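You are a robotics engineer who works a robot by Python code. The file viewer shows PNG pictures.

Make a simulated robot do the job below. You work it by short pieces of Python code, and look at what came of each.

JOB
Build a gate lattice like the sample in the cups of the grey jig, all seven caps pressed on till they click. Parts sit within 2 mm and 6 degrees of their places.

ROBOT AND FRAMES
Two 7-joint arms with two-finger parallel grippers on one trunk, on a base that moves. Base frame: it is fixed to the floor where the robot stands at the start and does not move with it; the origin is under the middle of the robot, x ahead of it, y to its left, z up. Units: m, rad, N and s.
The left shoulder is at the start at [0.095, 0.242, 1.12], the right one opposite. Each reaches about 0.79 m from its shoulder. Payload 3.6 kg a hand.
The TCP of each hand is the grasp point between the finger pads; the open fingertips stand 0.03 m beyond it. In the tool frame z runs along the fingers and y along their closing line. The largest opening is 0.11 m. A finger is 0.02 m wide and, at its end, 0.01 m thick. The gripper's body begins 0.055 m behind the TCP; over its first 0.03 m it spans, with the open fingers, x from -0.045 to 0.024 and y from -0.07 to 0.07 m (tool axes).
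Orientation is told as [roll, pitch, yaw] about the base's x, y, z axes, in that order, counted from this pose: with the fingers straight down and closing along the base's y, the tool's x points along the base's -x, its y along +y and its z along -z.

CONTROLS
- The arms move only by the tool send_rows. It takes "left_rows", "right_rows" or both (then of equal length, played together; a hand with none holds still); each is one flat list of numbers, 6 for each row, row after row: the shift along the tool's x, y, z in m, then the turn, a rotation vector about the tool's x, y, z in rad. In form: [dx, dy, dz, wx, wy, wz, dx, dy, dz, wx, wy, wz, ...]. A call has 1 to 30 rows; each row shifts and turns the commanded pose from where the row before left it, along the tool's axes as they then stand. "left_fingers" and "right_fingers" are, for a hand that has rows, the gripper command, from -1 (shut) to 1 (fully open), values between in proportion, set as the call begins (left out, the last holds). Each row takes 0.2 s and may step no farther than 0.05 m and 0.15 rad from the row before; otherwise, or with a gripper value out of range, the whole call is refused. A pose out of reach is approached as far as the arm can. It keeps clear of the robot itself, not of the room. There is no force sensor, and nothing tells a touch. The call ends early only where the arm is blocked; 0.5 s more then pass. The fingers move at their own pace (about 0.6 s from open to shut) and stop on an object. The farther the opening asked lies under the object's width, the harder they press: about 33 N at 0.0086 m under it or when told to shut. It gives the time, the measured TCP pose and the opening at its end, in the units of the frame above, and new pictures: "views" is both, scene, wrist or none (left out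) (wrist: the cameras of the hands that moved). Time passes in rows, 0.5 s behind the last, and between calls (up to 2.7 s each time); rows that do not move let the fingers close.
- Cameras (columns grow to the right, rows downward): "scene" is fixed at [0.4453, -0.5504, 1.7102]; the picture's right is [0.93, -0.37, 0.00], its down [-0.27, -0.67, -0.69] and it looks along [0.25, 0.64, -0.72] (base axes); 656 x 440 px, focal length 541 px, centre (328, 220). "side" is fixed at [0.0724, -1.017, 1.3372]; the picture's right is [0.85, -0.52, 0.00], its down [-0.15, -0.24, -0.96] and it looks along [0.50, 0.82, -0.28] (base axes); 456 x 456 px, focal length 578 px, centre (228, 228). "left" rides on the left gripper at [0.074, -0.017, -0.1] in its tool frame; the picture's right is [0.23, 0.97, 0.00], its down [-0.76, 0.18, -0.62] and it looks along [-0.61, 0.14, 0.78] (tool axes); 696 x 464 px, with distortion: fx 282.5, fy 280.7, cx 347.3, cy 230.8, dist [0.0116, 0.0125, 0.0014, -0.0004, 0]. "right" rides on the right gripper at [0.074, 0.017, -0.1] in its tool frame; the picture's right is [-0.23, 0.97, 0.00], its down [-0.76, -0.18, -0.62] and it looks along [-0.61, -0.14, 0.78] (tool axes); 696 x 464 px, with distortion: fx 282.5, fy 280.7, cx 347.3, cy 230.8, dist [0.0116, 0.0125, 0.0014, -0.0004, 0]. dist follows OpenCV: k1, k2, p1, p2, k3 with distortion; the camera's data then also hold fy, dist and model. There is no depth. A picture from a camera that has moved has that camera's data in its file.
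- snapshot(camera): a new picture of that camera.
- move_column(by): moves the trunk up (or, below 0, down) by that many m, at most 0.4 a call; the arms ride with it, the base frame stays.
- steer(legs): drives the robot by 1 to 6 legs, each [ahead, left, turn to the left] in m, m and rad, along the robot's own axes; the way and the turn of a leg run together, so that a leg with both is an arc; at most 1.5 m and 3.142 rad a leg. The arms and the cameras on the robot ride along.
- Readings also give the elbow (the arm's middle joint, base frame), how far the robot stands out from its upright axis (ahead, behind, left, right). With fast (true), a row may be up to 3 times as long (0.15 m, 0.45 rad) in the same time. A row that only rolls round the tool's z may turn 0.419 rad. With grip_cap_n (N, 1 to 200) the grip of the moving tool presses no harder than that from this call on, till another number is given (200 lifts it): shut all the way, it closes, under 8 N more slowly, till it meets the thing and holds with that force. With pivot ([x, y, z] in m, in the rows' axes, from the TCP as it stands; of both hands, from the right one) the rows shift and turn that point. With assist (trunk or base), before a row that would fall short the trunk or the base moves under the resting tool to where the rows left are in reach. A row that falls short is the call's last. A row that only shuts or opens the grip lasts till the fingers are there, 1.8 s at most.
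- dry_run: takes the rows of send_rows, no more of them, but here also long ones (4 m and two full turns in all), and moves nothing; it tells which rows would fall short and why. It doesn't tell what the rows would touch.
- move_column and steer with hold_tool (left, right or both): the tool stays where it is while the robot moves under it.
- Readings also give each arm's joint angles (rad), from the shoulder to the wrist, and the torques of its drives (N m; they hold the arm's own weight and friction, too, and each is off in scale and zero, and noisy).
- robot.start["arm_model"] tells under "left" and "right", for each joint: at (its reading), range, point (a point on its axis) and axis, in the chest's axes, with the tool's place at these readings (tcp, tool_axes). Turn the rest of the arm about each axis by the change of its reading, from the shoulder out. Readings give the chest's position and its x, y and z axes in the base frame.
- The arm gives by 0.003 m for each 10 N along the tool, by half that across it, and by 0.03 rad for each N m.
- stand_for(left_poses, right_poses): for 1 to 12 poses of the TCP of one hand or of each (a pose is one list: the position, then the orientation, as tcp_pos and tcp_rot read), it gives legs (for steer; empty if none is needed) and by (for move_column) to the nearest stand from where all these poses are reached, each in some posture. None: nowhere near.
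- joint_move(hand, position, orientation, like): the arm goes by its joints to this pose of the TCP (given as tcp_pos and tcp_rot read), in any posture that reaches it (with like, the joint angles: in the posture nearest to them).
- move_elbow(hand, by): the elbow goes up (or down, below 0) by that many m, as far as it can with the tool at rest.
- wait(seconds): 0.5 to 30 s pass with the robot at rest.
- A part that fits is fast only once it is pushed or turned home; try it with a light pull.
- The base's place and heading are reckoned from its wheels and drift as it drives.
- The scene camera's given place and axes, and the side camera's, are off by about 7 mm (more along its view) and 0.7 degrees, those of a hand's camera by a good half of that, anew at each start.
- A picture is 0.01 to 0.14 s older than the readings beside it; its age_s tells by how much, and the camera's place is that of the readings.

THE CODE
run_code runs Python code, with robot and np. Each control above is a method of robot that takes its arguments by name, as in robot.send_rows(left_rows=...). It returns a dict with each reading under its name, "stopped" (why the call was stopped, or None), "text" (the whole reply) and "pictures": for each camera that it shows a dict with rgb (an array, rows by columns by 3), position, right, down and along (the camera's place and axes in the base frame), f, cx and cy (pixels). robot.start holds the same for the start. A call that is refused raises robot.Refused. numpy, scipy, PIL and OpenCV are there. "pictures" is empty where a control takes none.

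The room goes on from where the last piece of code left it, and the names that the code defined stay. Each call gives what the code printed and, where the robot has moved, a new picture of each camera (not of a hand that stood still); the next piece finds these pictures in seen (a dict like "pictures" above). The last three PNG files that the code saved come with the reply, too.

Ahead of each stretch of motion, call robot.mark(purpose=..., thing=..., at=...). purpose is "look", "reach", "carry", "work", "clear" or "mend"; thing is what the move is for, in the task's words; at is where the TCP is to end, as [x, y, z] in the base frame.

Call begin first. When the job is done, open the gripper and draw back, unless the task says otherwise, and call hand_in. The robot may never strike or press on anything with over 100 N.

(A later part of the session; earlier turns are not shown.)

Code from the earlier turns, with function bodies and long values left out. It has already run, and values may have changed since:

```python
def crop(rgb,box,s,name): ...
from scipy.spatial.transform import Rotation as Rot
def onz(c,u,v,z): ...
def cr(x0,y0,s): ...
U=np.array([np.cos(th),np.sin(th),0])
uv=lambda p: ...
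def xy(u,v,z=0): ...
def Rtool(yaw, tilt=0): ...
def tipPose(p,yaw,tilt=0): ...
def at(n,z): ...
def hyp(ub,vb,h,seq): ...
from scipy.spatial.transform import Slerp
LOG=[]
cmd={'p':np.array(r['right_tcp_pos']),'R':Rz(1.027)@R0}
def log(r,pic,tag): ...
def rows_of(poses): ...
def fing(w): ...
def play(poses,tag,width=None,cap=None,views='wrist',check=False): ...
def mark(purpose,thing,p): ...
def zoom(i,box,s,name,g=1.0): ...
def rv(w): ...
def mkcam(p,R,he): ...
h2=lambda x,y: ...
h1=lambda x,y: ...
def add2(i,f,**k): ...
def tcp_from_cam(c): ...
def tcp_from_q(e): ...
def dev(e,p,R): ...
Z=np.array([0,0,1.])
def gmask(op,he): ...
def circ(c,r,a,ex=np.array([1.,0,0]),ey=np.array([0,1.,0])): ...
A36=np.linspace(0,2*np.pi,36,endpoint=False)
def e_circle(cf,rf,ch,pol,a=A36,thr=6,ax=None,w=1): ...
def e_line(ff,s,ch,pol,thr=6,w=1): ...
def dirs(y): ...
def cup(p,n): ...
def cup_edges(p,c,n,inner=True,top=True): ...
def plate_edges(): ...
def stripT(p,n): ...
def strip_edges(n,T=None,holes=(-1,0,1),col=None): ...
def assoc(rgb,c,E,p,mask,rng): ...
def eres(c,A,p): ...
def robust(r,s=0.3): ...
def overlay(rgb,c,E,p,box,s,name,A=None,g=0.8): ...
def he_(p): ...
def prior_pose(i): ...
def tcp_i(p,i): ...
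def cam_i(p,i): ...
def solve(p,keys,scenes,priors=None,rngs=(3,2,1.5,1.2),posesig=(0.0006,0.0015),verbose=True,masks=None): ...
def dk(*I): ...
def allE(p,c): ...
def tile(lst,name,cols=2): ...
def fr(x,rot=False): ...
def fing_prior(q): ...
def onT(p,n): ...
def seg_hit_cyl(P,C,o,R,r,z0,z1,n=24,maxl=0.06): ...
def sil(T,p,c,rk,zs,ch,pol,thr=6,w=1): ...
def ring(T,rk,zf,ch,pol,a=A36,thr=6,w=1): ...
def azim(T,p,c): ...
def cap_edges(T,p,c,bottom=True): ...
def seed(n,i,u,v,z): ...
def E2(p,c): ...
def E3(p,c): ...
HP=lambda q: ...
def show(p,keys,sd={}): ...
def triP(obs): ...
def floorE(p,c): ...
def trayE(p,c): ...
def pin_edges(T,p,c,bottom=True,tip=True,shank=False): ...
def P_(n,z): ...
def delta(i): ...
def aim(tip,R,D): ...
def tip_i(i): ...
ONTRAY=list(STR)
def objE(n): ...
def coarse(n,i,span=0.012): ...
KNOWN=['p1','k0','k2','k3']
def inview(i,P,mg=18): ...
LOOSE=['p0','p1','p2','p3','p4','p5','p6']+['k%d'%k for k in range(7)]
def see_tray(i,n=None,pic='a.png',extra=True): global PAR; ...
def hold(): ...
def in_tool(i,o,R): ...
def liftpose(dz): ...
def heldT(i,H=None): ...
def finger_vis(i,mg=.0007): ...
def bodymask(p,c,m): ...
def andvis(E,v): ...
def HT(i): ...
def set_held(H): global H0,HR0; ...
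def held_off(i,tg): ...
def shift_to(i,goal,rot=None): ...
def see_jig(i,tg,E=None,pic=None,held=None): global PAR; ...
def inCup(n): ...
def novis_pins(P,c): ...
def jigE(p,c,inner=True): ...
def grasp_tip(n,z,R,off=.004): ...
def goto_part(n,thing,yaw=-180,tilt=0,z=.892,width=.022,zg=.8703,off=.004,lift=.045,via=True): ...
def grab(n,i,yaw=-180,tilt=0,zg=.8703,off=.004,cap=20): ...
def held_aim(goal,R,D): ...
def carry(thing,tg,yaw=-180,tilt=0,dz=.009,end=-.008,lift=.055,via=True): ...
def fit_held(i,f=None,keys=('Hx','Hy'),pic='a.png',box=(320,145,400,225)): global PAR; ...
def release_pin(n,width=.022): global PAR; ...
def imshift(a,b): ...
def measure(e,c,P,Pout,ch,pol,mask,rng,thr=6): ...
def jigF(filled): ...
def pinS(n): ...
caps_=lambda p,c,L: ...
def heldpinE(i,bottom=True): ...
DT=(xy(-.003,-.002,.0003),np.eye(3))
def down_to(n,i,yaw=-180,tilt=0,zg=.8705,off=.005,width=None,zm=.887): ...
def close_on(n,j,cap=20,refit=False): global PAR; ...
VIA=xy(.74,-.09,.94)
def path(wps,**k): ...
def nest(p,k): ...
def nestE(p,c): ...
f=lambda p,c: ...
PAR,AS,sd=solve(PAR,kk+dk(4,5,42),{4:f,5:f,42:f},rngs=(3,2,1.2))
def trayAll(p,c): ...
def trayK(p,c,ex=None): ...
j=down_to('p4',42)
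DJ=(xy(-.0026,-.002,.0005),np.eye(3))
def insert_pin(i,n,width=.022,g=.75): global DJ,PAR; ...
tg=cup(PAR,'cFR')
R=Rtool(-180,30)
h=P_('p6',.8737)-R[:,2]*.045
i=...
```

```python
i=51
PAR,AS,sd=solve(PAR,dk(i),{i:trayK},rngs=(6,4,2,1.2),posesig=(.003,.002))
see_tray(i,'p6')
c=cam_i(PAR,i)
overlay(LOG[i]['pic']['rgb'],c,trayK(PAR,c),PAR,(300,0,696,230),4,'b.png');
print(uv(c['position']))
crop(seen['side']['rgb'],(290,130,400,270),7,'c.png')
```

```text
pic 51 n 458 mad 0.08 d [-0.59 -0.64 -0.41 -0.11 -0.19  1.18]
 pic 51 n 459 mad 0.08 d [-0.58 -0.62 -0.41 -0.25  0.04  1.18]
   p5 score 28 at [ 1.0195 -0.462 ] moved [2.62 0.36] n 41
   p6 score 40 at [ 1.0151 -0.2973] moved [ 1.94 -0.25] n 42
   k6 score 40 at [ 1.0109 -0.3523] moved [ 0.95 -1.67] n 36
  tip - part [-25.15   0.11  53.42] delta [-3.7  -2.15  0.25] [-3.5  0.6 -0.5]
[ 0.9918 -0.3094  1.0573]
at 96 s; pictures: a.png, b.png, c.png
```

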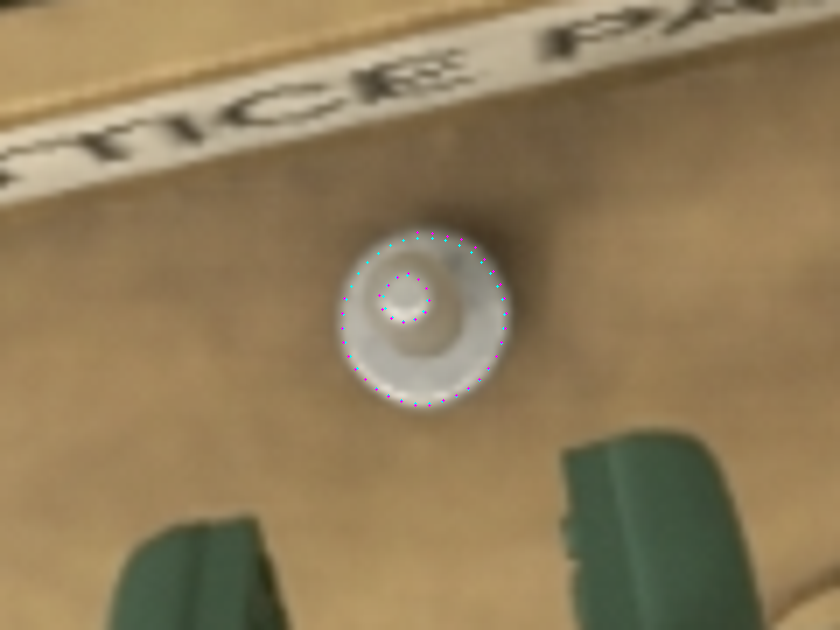

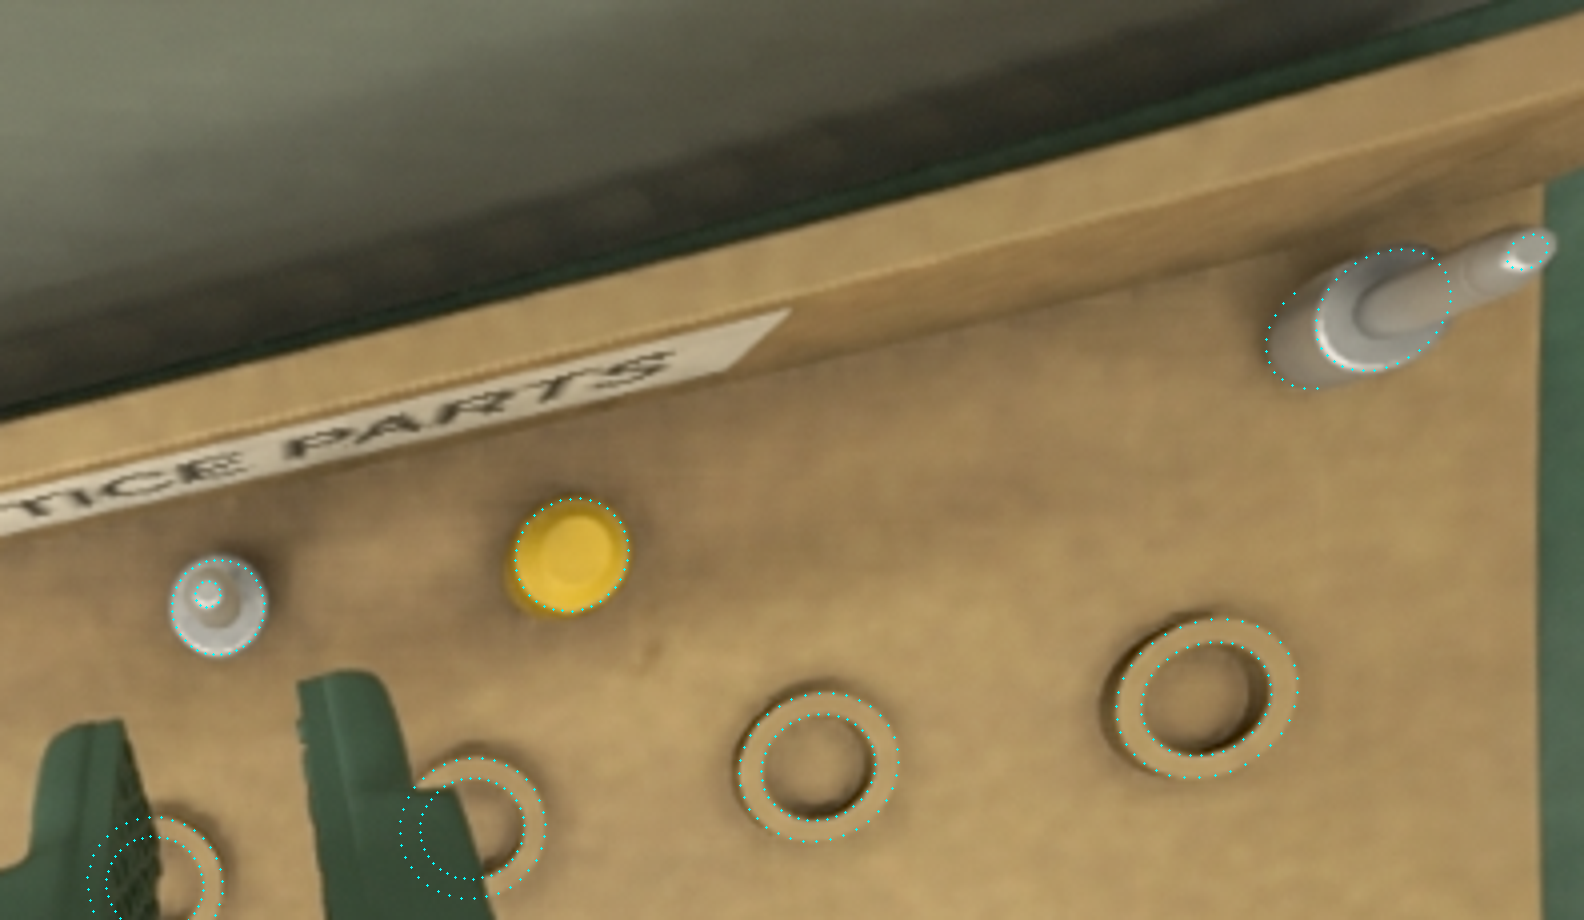

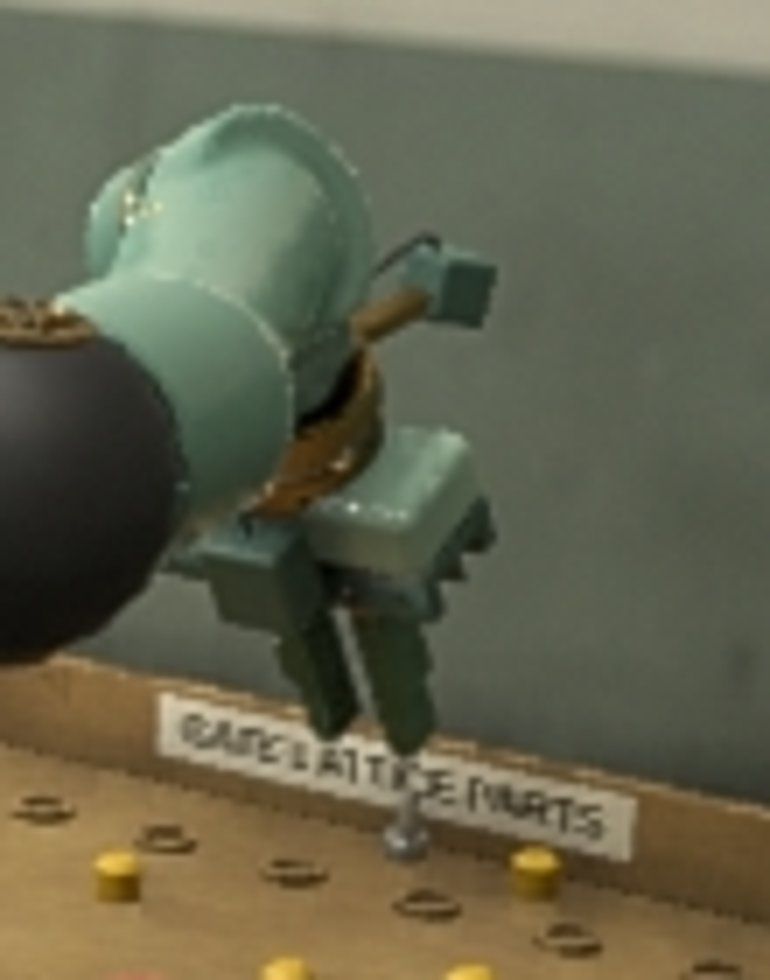

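```python
f4=cr(300,0,4)
print([uv(onz(c,*f4(*a),.8584)) for a in [(1000,313),(1540,185),(730,380)]],uv(onz(c,*f4(1000,85),.853)), uv(onz(c,*f4(1000,60),0.0)))
R=Rtool(-180,30);D=(delta(51)[0],np.eye(3))
g=grasp_tip('p6',.8738,R,-.002)
j=play(path([aim(g+Z*.02-U*.003,R,D),aim(g,R,D)],blend=.008,ease=(.006,.004)),'at p6',check=True)
PAR,AS,sd=solve(PAR,dk(j),{j:lambda p,c:trayK(p,c,'p6')},rngs=(3,1.2))
print(uv(tip_i(j)-P_('p6',PAR['tz']+.008))*1e3)
overlay(LOG[j]['pic']['rgb'],cam_i(PAR,j),objE('p6')(PAR,cam_i(PAR,j)),PAR,(310,145,410,235),9,'a.png');
```

```text
[array([ 1.0336, -0.421 ,  0.8584]), array([ 1.032 , -0.4866,  0.8584]), array([ 1.0334, -0.3824,  0.8584])] [ 1.0665 -0.426   0.853 ] [ 1.3956 -0.9137  0.    ]
52 at p6 n 7 t 97.5 tip [ 1.0208 -0.2951  0.8735] err mm [-2.5  0.  -0. ] mrad [-4. -0.  2.] op 0.0201 q [ 2.25  1.62 -2.17  1.28 -2.1   1.12  0.18] elb [ 0.63 -0.38  1.1 ]
 pic 52 n 406 mad 0.08 d [ 0.05 -1.46 -0.12 -0.76 -0.29 -0.65]
[2.9077 0.3145 5.7699]
at 98 s; pictures: scene, right, side, a.png
```

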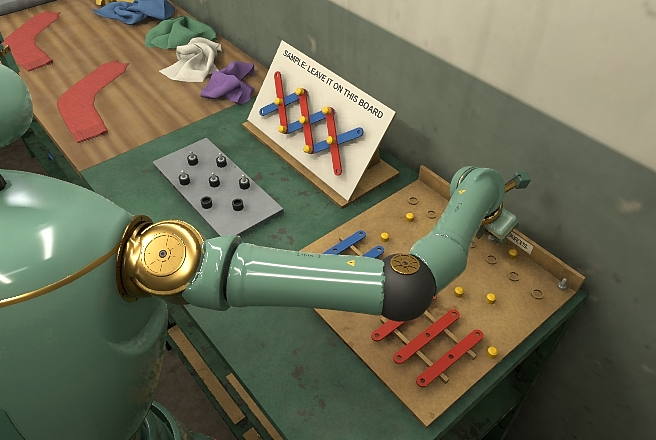

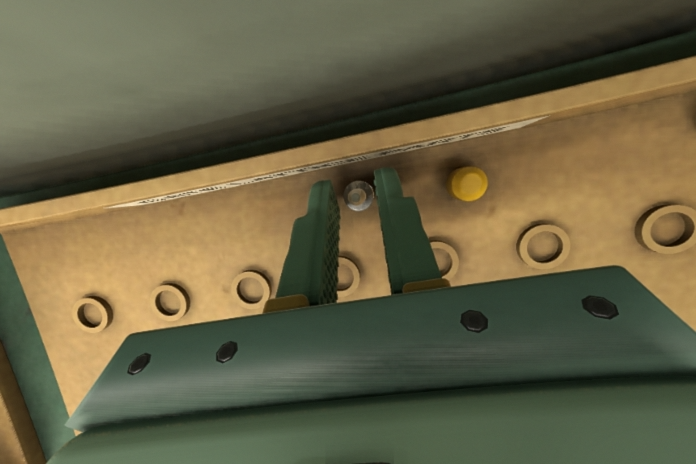

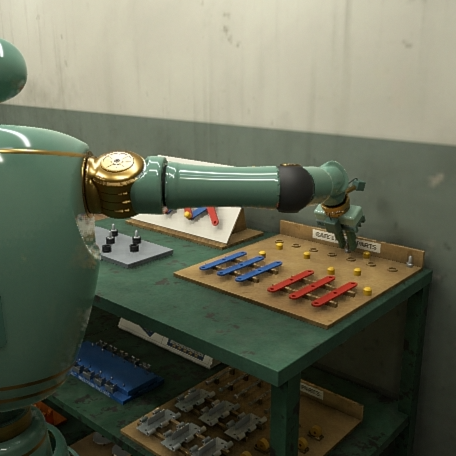

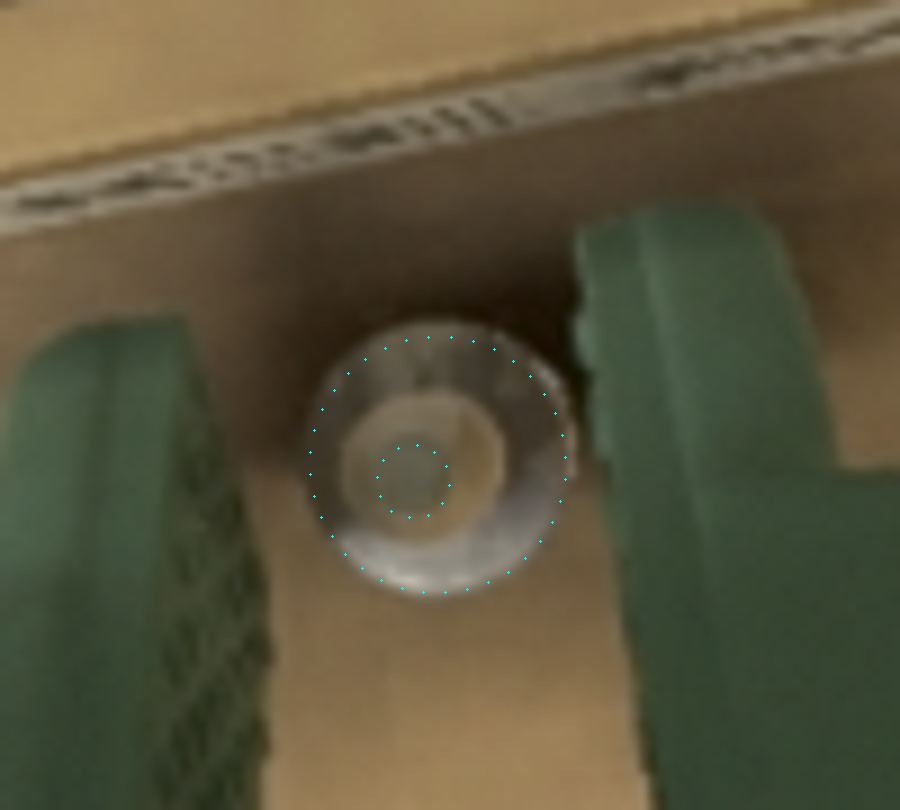

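```python
def topE(n): return lambda p,c:[ring(onT(p,n),'pho',lambda p:p['phh']-.0005,'b',1,np.linspace(0,6.28,60),thr=3)]
PAR['pho']=.0079;old=P_('p6',0)
PAR,AS,sd=solve(PAR,['p6x','p6y','pho'],{52:topE('p6')},rngs=(2,1.2));print(uv(P_('p6',0)-old)*1e3,PAR['pho'])
close_on('p6',52)
tg=cup(PAR,'cNR');VIA=xy(.78,-.11,.945)
def carry(thing,tg,yaw=-180,tilt=0,dz=.009,end=-.008,lift=.055,via=True,back=0):
    R=Rtool(yaw,tilt);mark('carry',thing,held_aim(tg+Z*end,R,DJ)[0])
    Rm=Slerp([0,1],Rot.from_matrix([cmd['R'],R]))(.4).as_matrix()
    w=[(cmd['p']+Z*lift-U*back,cmd['R'].copy())]+([aim(VIA,Rm,DT)] if via else [])+[held_aim(tg+Z*(dz+.035),R,DJ),held_aim(tg+Z*dz,R,DJ)]
    return play(path(w,blend=.025,ease=(.008,.004)),'over',check=True)
i=carry('pin',tg,tilt=30,back=.005)
see_jig(i,tg)
def topheldE(i):
    def f(p,c):
        T=HT(i)
        return andvis([ring(T,'pho',lambda p:p['phh']-.0005,'lum',0,np.linspace(0,6.28,90),thr=3),ring(T,'psr',lambda p:p['pL']-.0045,'lum',0,np.linspace(0,6.28,48),thr=3),ring(T,'ptr',lambda p:p['pL'],'lum',0,A36[::2],thr=3)],finger_vis(i,.0005))
    return f
overlay(LOG[i]['pic']['rgb'],cam_i(PAR,i),topheldE(i)(PAR,cam_i(PAR,i)),PAR,(325,160,395,230),13,'a.png',g=.6);
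```

```text
pic 52 n 54 mad 0.31 d [ 0.05 -1.46 -0.12 -0.76 -0.29 -0.65]
[ 0.4465 -0.1878  0.    ] 0.007992555288480556
 pic 52 n 406 mad 0.08 d [ 0.05 -1.46 -0.12 -0.76 -0.29 -0.65]
  in tool [-9.0151  0.4439 40.6985] refit moves 0.64 26 delta [-2.8  -1.83 -0.58]
53 grip p6 n 1 t 98.6 tip [ 1.0208 -0.2951  0.8735] err mm [-2.7  0.4 -0. ] mrad [-5. -0.  2.] op 0.0067 q [ 2.25  1.62 -2.17  1.29 -2.1   1.12  0.18] elb [ 0.63 -0.38  1.1 ]
54 over n 25 t 104.0 tip [0.6151 0.1685 0.9026] err mm [-2.6 -0.3 -0.1] mrad [-1.  4.  3.] op 0.0067 q [ 1.99  0.4  -1.84  2.16 -2.58  2.13  1.74] elb [ 0.7  -0.03  1.16]
 pic 54 n 279 mad 0.12 d [-0.57 -0.73  0.01  0.28 -0.6  -2.  ]
  held-target [-0.37  0.38  9.08] [ 1.95 -3.54] delta [-3.57 -1.15 -0.57] [-0.7  2.2 -1.1]
at 104 s; pictures: scene, right, side, a.png
```

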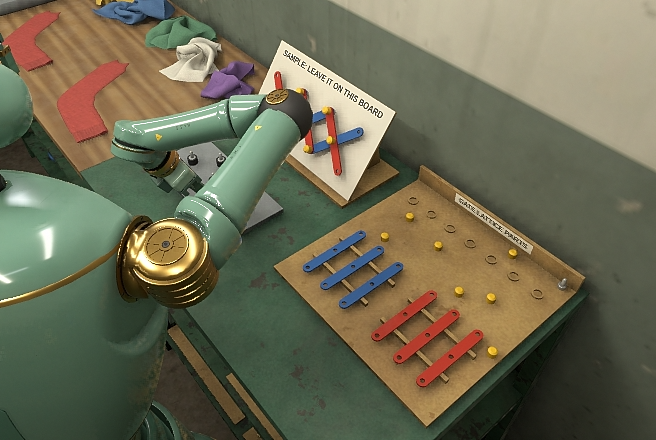

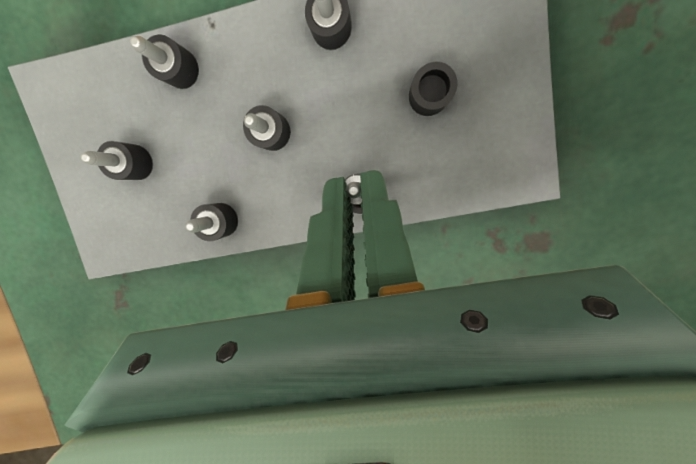

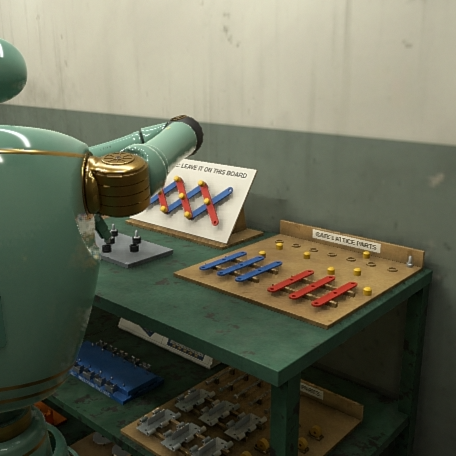

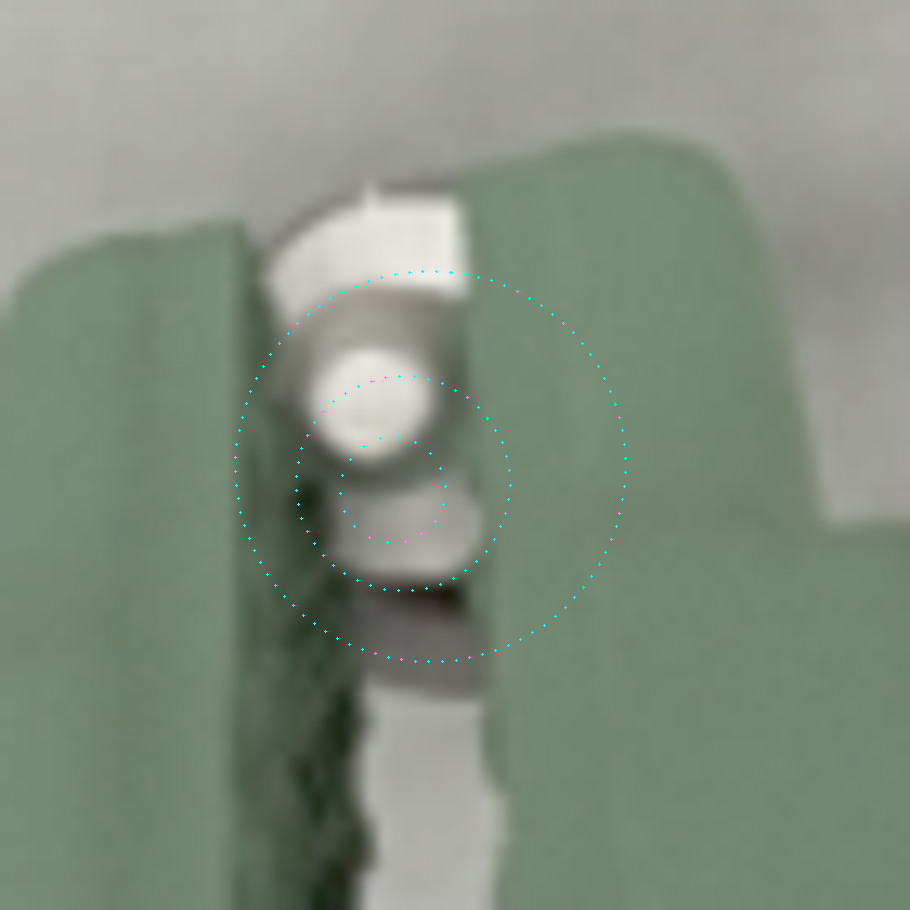

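```python
tile([(52,(325,160,395,230),9,.6),(53,(325,160,395,230),9,.5),(54,(325,160,395,230),9,.7)],'a.png',3)
crop(seen['side']['rgb'],(85,205,155,270),12,'b.png')
for k in (52,53,54): print(LOG[k]['tau'])
```

```text
[ 5.68 -7.44  6.27  0.23 -0.32 -0.43  0.01]
[ 5.28 -6.84  6.17  0.14 -0.35 -0.22 -0.04]
[12.75 -0.29  5.8  -0.35 -0.37  0.02 -0.02]
at 104 s; pictures: a.png, b.png
```

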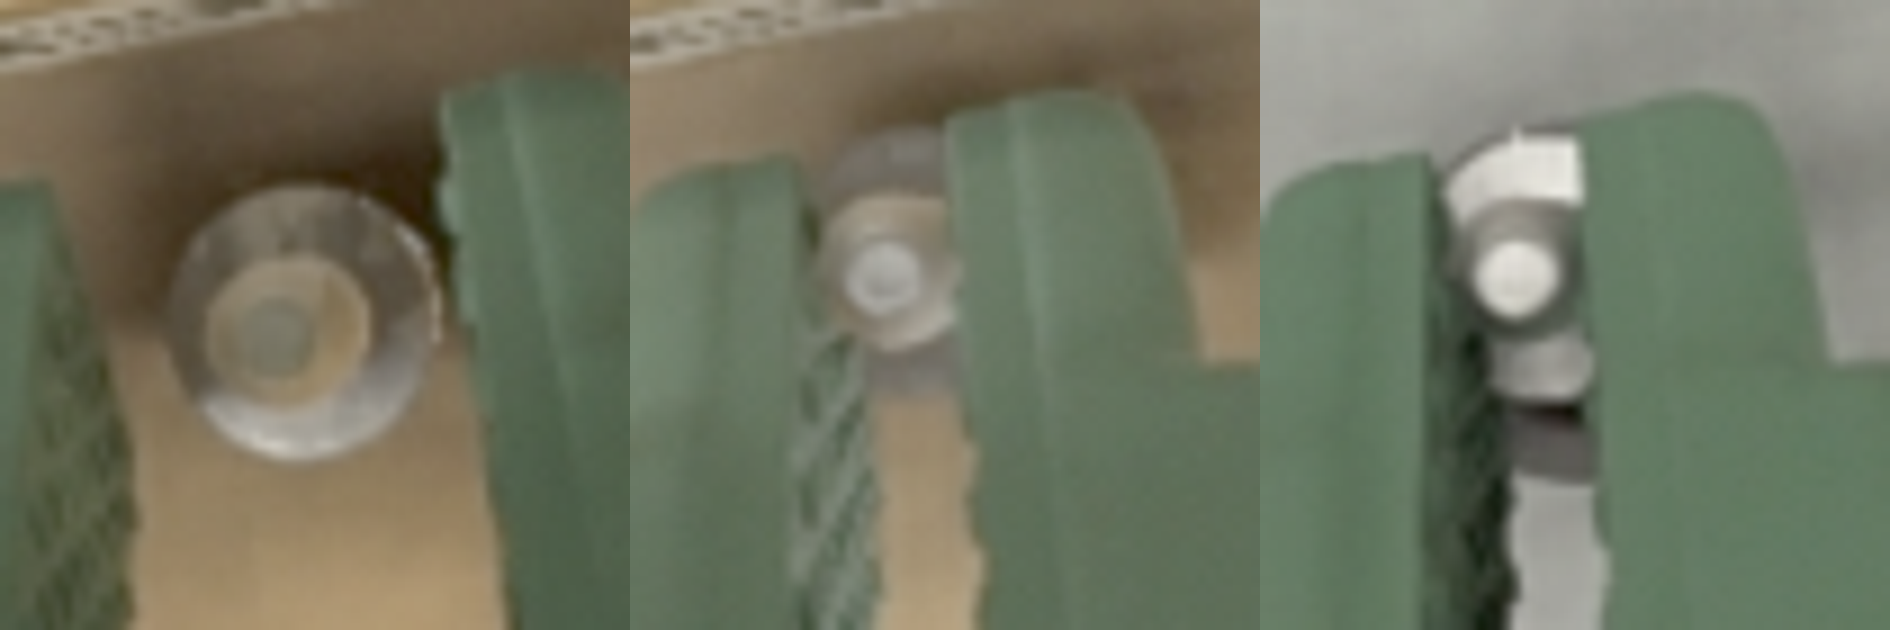

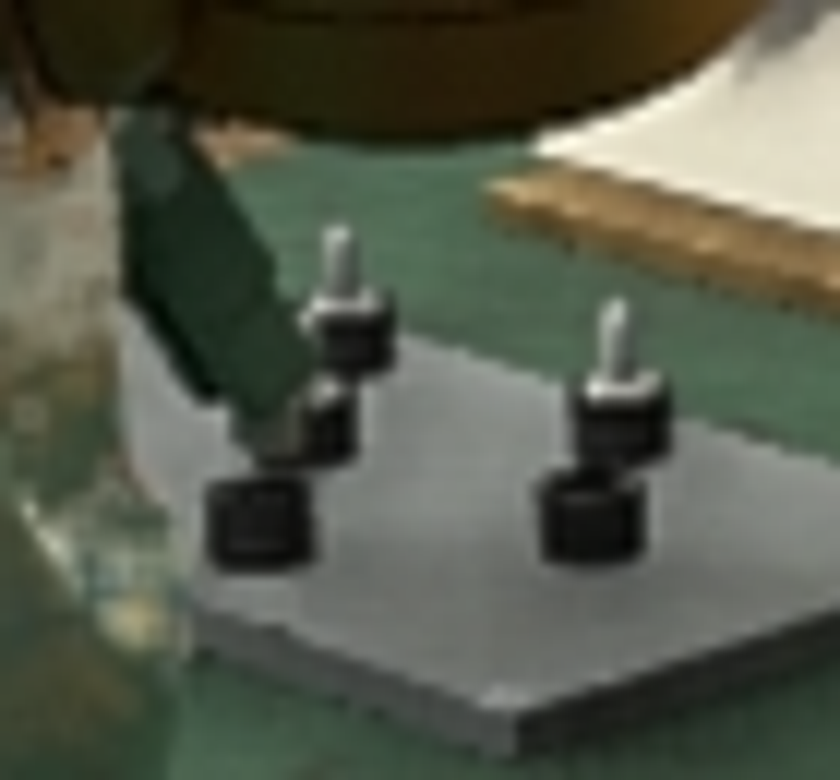

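```python
R=Rtool(-180,30);sh=R.T@(U*.0035)
set_held((H0+sh,HR0))
def HT(i):
    def T(p):
        a,R=tcp_i(p,i); return a+R@(np.array([p['Hx'],p['Hy'],p['Hz']])+p.get('Hu',0)*HU),R@rv([p['Ha'],p['Hb'],p['Hc']])@HR0
    return T
HU=R.T@U;PAR.update(Hu=0.,ptw=.002,phw=.0076)
def topheldE(i,bottom=True):
    def f(p,c):
        T=HT(i);o,R_=T(p)
        g=ring(T,'phw',lambda p:p['phh'],'lum',1,np.linspace(0,6.28,120),thr=4)
        return andvis([g,ring(T,'ptw',lambda p:p['pL'],'lum',1,A36,thr=4)],finger_vis(i,.0005))
    return f
kk=['Hu','Hy','Hb','ptw','phw']
PAR,AS,sd=solve(PAR,kk,{54:topheldE(54)},rngs=(2,1.2),masks={54:bodymask});show(PAR,kk,sd);print(held_off(54,tg))
overlay(LOG[54]['pic']['rgb'],cam_i(PAR,54),topheldE(54)(PAR,cam_i(PAR,54)),PAR,(330,165,380,215),16,'a.png',AS[54],g=.8);
```

```text
pic 54 n 64 mad 0.10 d [-0.57 -0.73  0.01  0.28 -0.6  -2.  ]
Hu -0.20(0.08), Hy -0.17(0.06), Hb 0.52(4.58), ptw 1.83(0.04), phw 7.52(0.06)
(array([2.9281, 0.5514, 9.0703]), array([ 1.4266, -3.536 ]))
at 104 s; pictures: a.png
```

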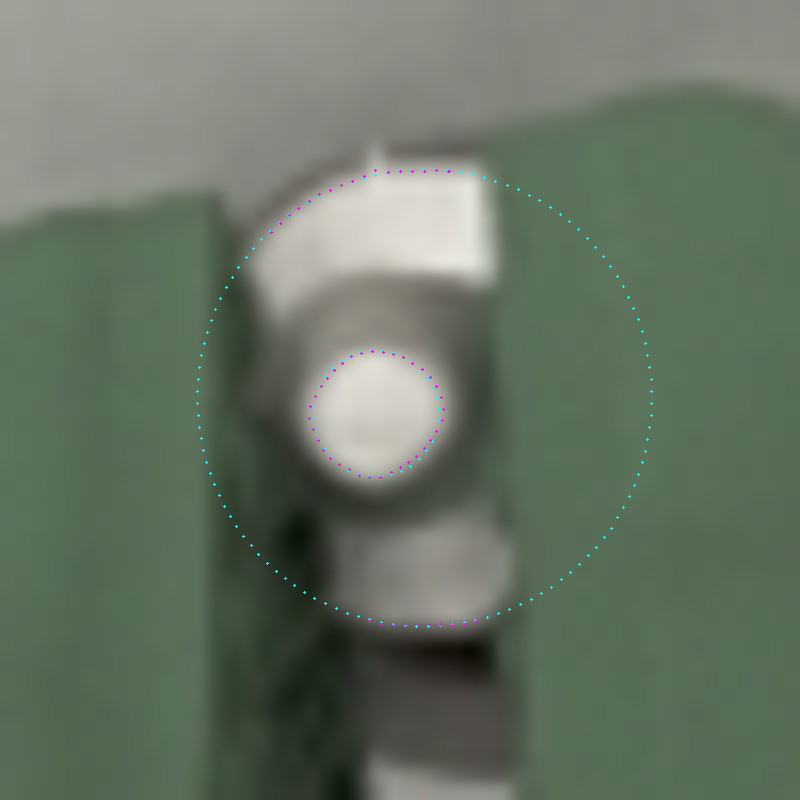

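```python
def insert_pin(i,n,width=.022,g=.9,depth=.0076,hf=None,keys=('Hx','Hy')):
    global PAR,DJ
    hf=hf or heldpinE
    tg=cup(PAR,n);o=HT(i)(PAR)[0]-tg;o[2]=0
    i=play(path([shift_to(i,tg+(1-g)*o+Z*.005),shift_to(i,tg+(1-g)*o+Z*.0022)],blend=.002,ease=(.004,.0025)),'rim '+n);see_jig(i,tg)
    for k in range(3):
        o=held_off(i,tg)[0]
        if np.hypot(o[0],o[1])<.36: break
        i=play(path([shift_to(i,tg+Z*(.0018-.0002*k))]),'trim '+n);see_jig(i,tg)
    DJ=(delta(i)[0],np.eye(3))
    i=play(path([shift_to(i,tg-Z*.003)],ease=(.003,.003)),'into '+n);see_jig(i,tg,pic='a.png',held=hf)
    o=held_off(i,tg)[0]
    q,_,_=solve(PAR,list(keys),{i:hf(i,False)},rngs=(2,1.2),masks={i:bodymask},verbose=False);sl=np.linalg.norm([q[k]-PAR[k] for k in keys]);print('  slip',sl*1e3,LOG[i]['tau'])
    if o[2]>-1.6 or sl>.0008: raise Exception('not entering')
    i=play(path([shift_to(i,tg-Z*depth)],ease=(.004,.004)),'seat '+n);see_jig(i,tg)
    return release_pin(n,width)
i=insert_pin(54,'cNR',depth=.0056,hf=topheldE,keys=('Hu','Hy'),g=1)
```

```text
55 rim cNR n 4 t 105.2 tip [0.6122 0.1679 0.8957] err mm [-3.5 -1.  -1.2] mrad [-1.  4.  3.] op 0.0067 q [ 1.99  0.39 -1.89  2.16 -2.56  2.07  1.8 ] elb [ 0.7  -0.03  1.17]
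 pic 55 n 265 mad 0.11 d [ 0.33  0.04 -0.8   0.23 -0.27 -2.28]
  held-target [0.09 0.28 1.25] [ 1.67 -3.2 ] delta [-3.48 -0.87 -1.52] [-1.   2.4 -0.8]
56 into cNR n 3 t 106.1 tip [0.6121 0.1677 0.8914] err mm [-3.5 -0.7 -0.4] mrad [1. 4. 4.] op 0.0067 q [ 1.98  0.38 -1.9   2.16 -2.57  2.07  1.8 ] elb [ 0.7  -0.03  1.17]
 pic 56 n 262 mad 0.11 d [ 0.08 -0.53 -0.34 -1.54 -0.91 -2.61]
  held-target [-0.13 -0.03 -2.47] [ 1.69 -3.43] delta [-3.61 -0.9  -0.99] [-0.8  2.5 -0.7]
  slip 0.018662057542754913 [12.85  0.34  5.42  0.36 -0.25  0.1   0.03]
57 seat cNR n 2 t 106.7 tip [0.6122 0.1677 0.8883] err mm [-2.7 -1.  -0.1] mrad [1. 2. 4.] op 0.0067 q [ 1.98  0.38 -1.9   2.16 -2.58  2.06  1.81] elb [ 0.69 -0.03  1.17]
 pic 57 n 264 mad 0.11 d [-0.69 -0.31 -0.12 -0.09  0.01 -1.52]
  held-target [-0.53 -0.15 -5.45] [ 0.61 -4.39] delta [-4.15 -1.06 -0.84] [ 0.1  1.4 -0.1]
58 open n 1 t 107.3 tip [0.6122 0.1677 0.8883] err mm [-4.1 -1.4 -0.1] mrad [1. 2. 4.] op 0.0216 q [ 1.98  0.38 -1.9   2.16 -2.57  2.07  1.81] elb [ 0.69 -0.03  1.17]
 pic 58 n 266 mad 0.12 d [-0.2  -0.3  -0.37 -0.36  0.02 -1.3 ]
  held-target [-1.   -0.73 -5.46] [ 0.86 -3.86] delta [-4.62 -1.64 -0.85] [-0.4  1.6  0.2]
 pic 58 n 48 mad 0.22 d [-0.2  -0.3  -0.37 -0.36  0.02 -1.3 ]
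cNRpx -0.32(0.06), cNRpy -0.16(0.07)
at 107 s; pictures: scene, right, side, a.png, b.png
```

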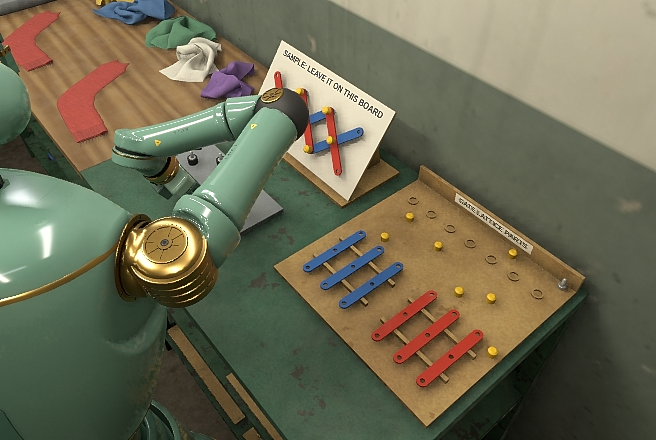

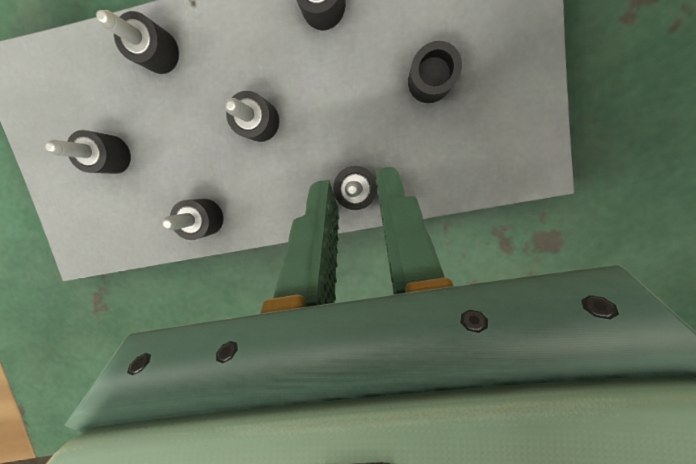

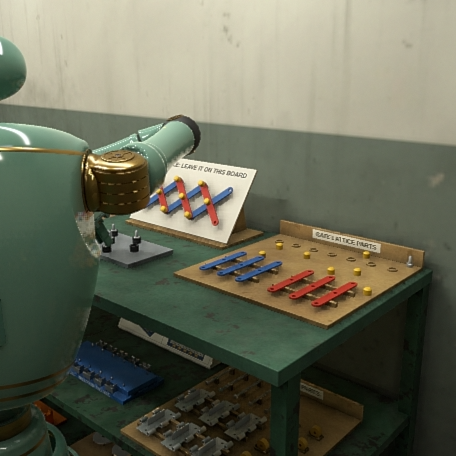

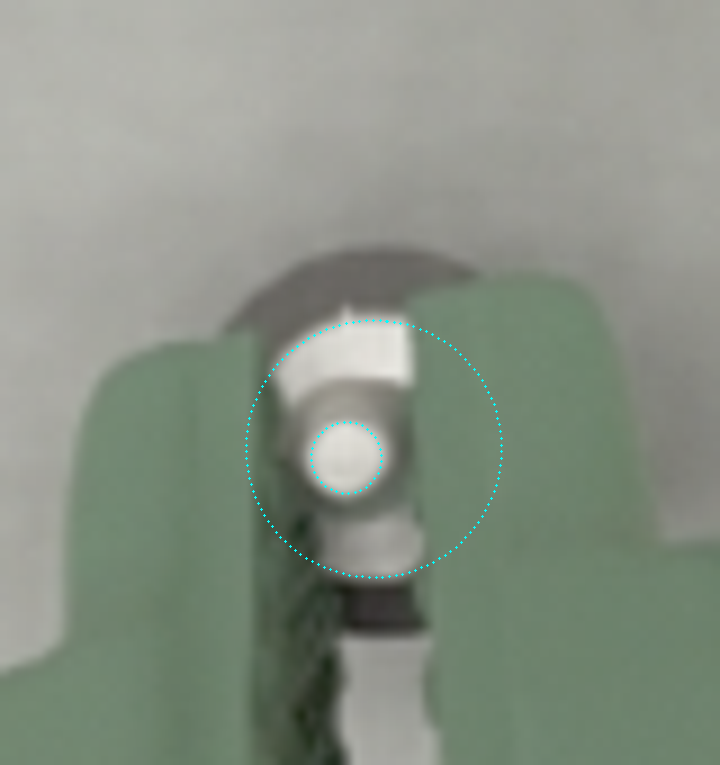

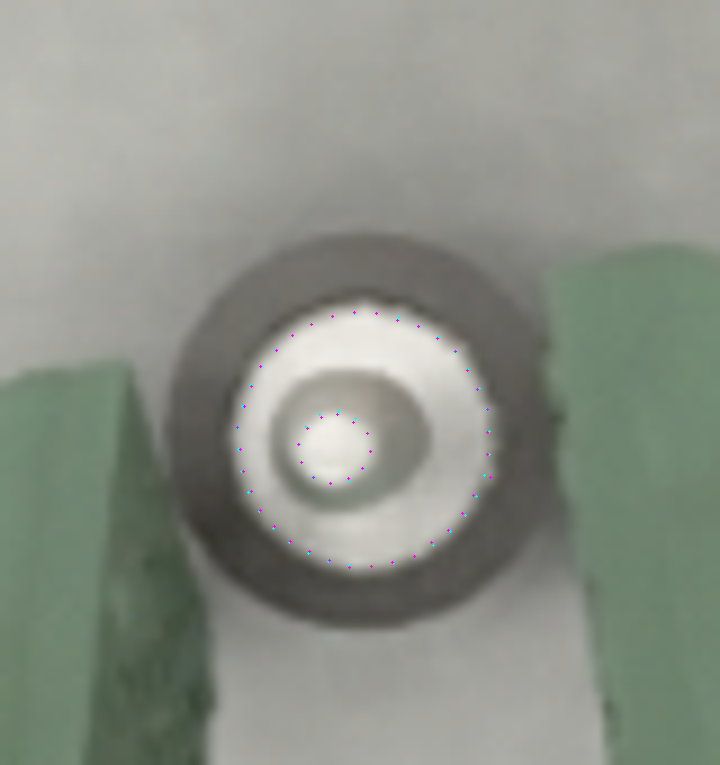

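```python
R=Rtool(-180,30);DT=(xy(-.0028,-.002,-.0003),np.eye(3))
g=grasp_tip('p5',.8735,R,.0015)
mark('reach','pin',aim(g,R,DT)[0])
h=g+Z*.022-U*.004
i=play(path([liftpose(.045),aim(VIA,R,DT),aim(h+Z*.025-U*.015,R,DT),aim(h,R,DT)],blend=.025,ease=(.008,.005)),'above p5',width=.02,check=True)
see_tray(i,'p5')
```

```text
59 above p5 n 26 t 112.9 tip [ 1.0168 -0.46    0.8958] err mm [-2.3 -0.4 -0.9] mrad [1. 4. 4.] op 0.0196 q [ 2.41  1.68 -2.17  0.77 -1.87  1.21 -0.52] elb [ 0.62 -0.38  1.1 ]
 pic 59 n 337 mad 0.10 d [-0.46 -0.67 -0.01 -0.46 -0.33 -1.3 ]
   p5 score 30 at [ 1.0194 -0.4621] moved [-0.06 -0.13] n 37
  tip - part [-6.35  1.02 35.42] delta [-3.71 -1.11 -1.18] [-0.4  2.7  0.5]
at 113 s; pictures: scene, right, side, a.png
```

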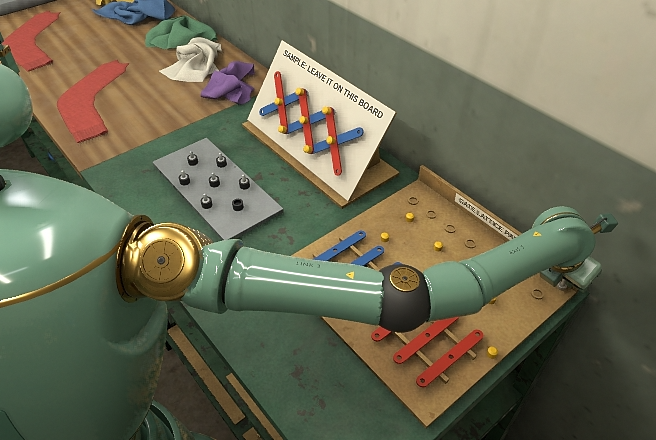

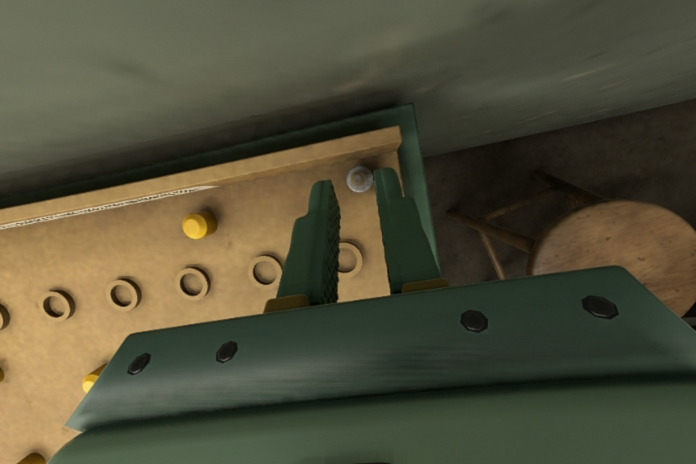

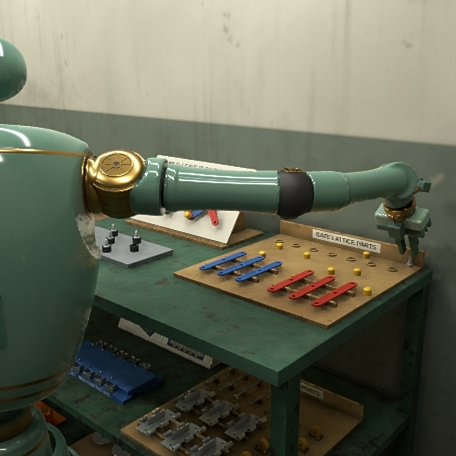

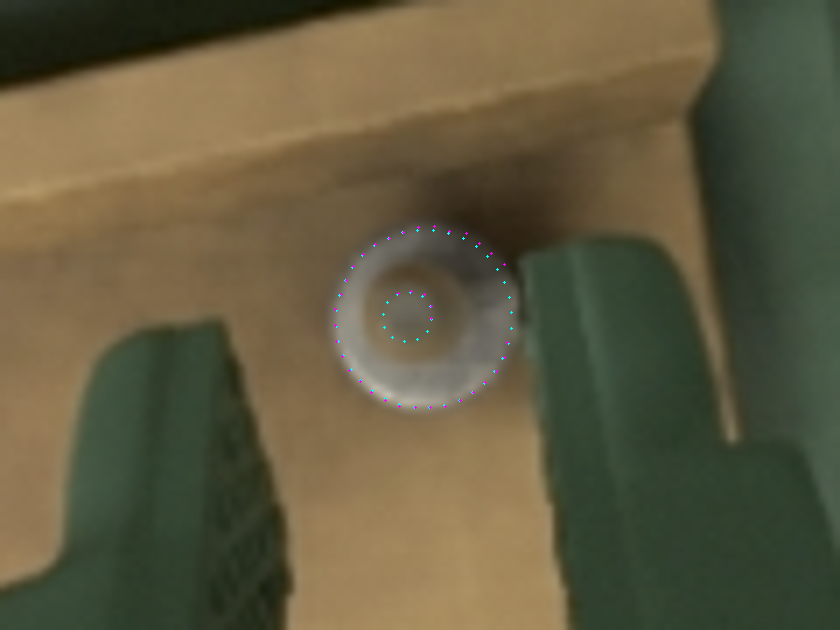

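```python
D=(delta(59)[0],np.eye(3));g=grasp_tip('p5',.8732,R,.0015)
j=play(path([aim(g+Z*.012,R,D),aim(g,R,D)],blend=.005,ease=(.005,.004)),'at p5',check=True)
PAR,AS,sd=solve(PAR,dk(j),{j:lambda p,c:trayK(p,c,'p5')},rngs=(3,1.2))
print(uv(tip_i(j)-P_('p5',PAR['tz']+.008))*1e3)
PAR['Hu']=0.
k=close_on('p5',j)
assert .005<LOG[k]['op']<.009
tg=cup(PAR,'cR');DJ=(xy(-.0035,-.0012,-.0009),np.eye(3))
i=carry('pin',tg,tilt=30,back=.008)
see_jig(i,tg)
tile([(j,(325,160,395,230),9,.6),(k,(325,160,395,230),9,.5),(i,(325,160,395,230),9,.7)],'b.png',3)
kk=['Hu','Hy','Hb']
PAR,AS,sd=solve(PAR,kk,{i:topheldE(i)},rngs=(3,2,1.2),masks={i:bodymask});show(PAR,kk,sd);print(held_off(i,tg))
overlay(LOG[i]['pic']['rgb'],cam_i(PAR,i),topheldE(i)(PAR,cam_i(PAR,i)),PAR,(330,165,380,215),16,'a.png',AS[i],g=.8);
```

```text
60 at p5 n 5 t 114.3 tip [ 1.0216 -0.461   0.8744] err mm [-2.2 -0.9 -0.3] mrad [-1.  4.  3.] op 0.0196 q [ 2.37  1.62 -2.34  0.69 -1.61  1.08 -0.54] elb [ 0.63 -0.38  1.1 ]
 pic 60 n 331 mad 0.10 d [ 0.05 -0.69  0.18  0.42 -0.16 -1.26]
[-0.7665 -0.2113  6.7442]
 pic 60 n 331 mad 0.10 d [ 0.05 -0.69  0.18  0.42 -0.16 -1.26]
  in tool [-6.6645 -0.2286 43.1744] refit moves 0.11 29 delta [-2.98 -1.32 -0.44]
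61 grip p5 n 1 t 115.0 tip [ 1.0216 -0.461   0.8744] err mm [-2.7 -1.2  0.5] mrad [1. 5. 0.] op 0.0069 q [ 2.37  1.62 -2.33  0.7  -1.62  1.09 -0.54] elb [ 0.63 -0.38  1.1 ]
62 over n 26 t 120.6 tip [0.6613 0.1184 0.9038] err mm [-3.7  0.8 -0.3] mrad [1. 5. 0.] op 0.0071 q [ 2.02  0.64 -1.89  2.28 -2.62  2.07  1.66] elb [ 0.72 -0.1   1.17]
 pic 62 n 215 mad 0.10 d [ 0.16 -0.5   0.01  0.09 -0.39 -0.46]
  held-target [-0.18  1.1   9.69] [ 1.44 -1.53] delta [-3.61 -0.1  -0.21] [ 0.3  4.7 -1. ]
 pic 62 n 66 mad 0.15 d [ 0.16 -0.5   0.01  0.09 -0.39 -0.46]
Hu 0.40(0.08), Hy -0.10(0.06), Hb 6.67(4.79)
(array([0.2179, 1.2053, 9.6884]), array([-5.2313, -1.5247]))
at 121 s; pictures: scene, right, side, b.png, a.png
```

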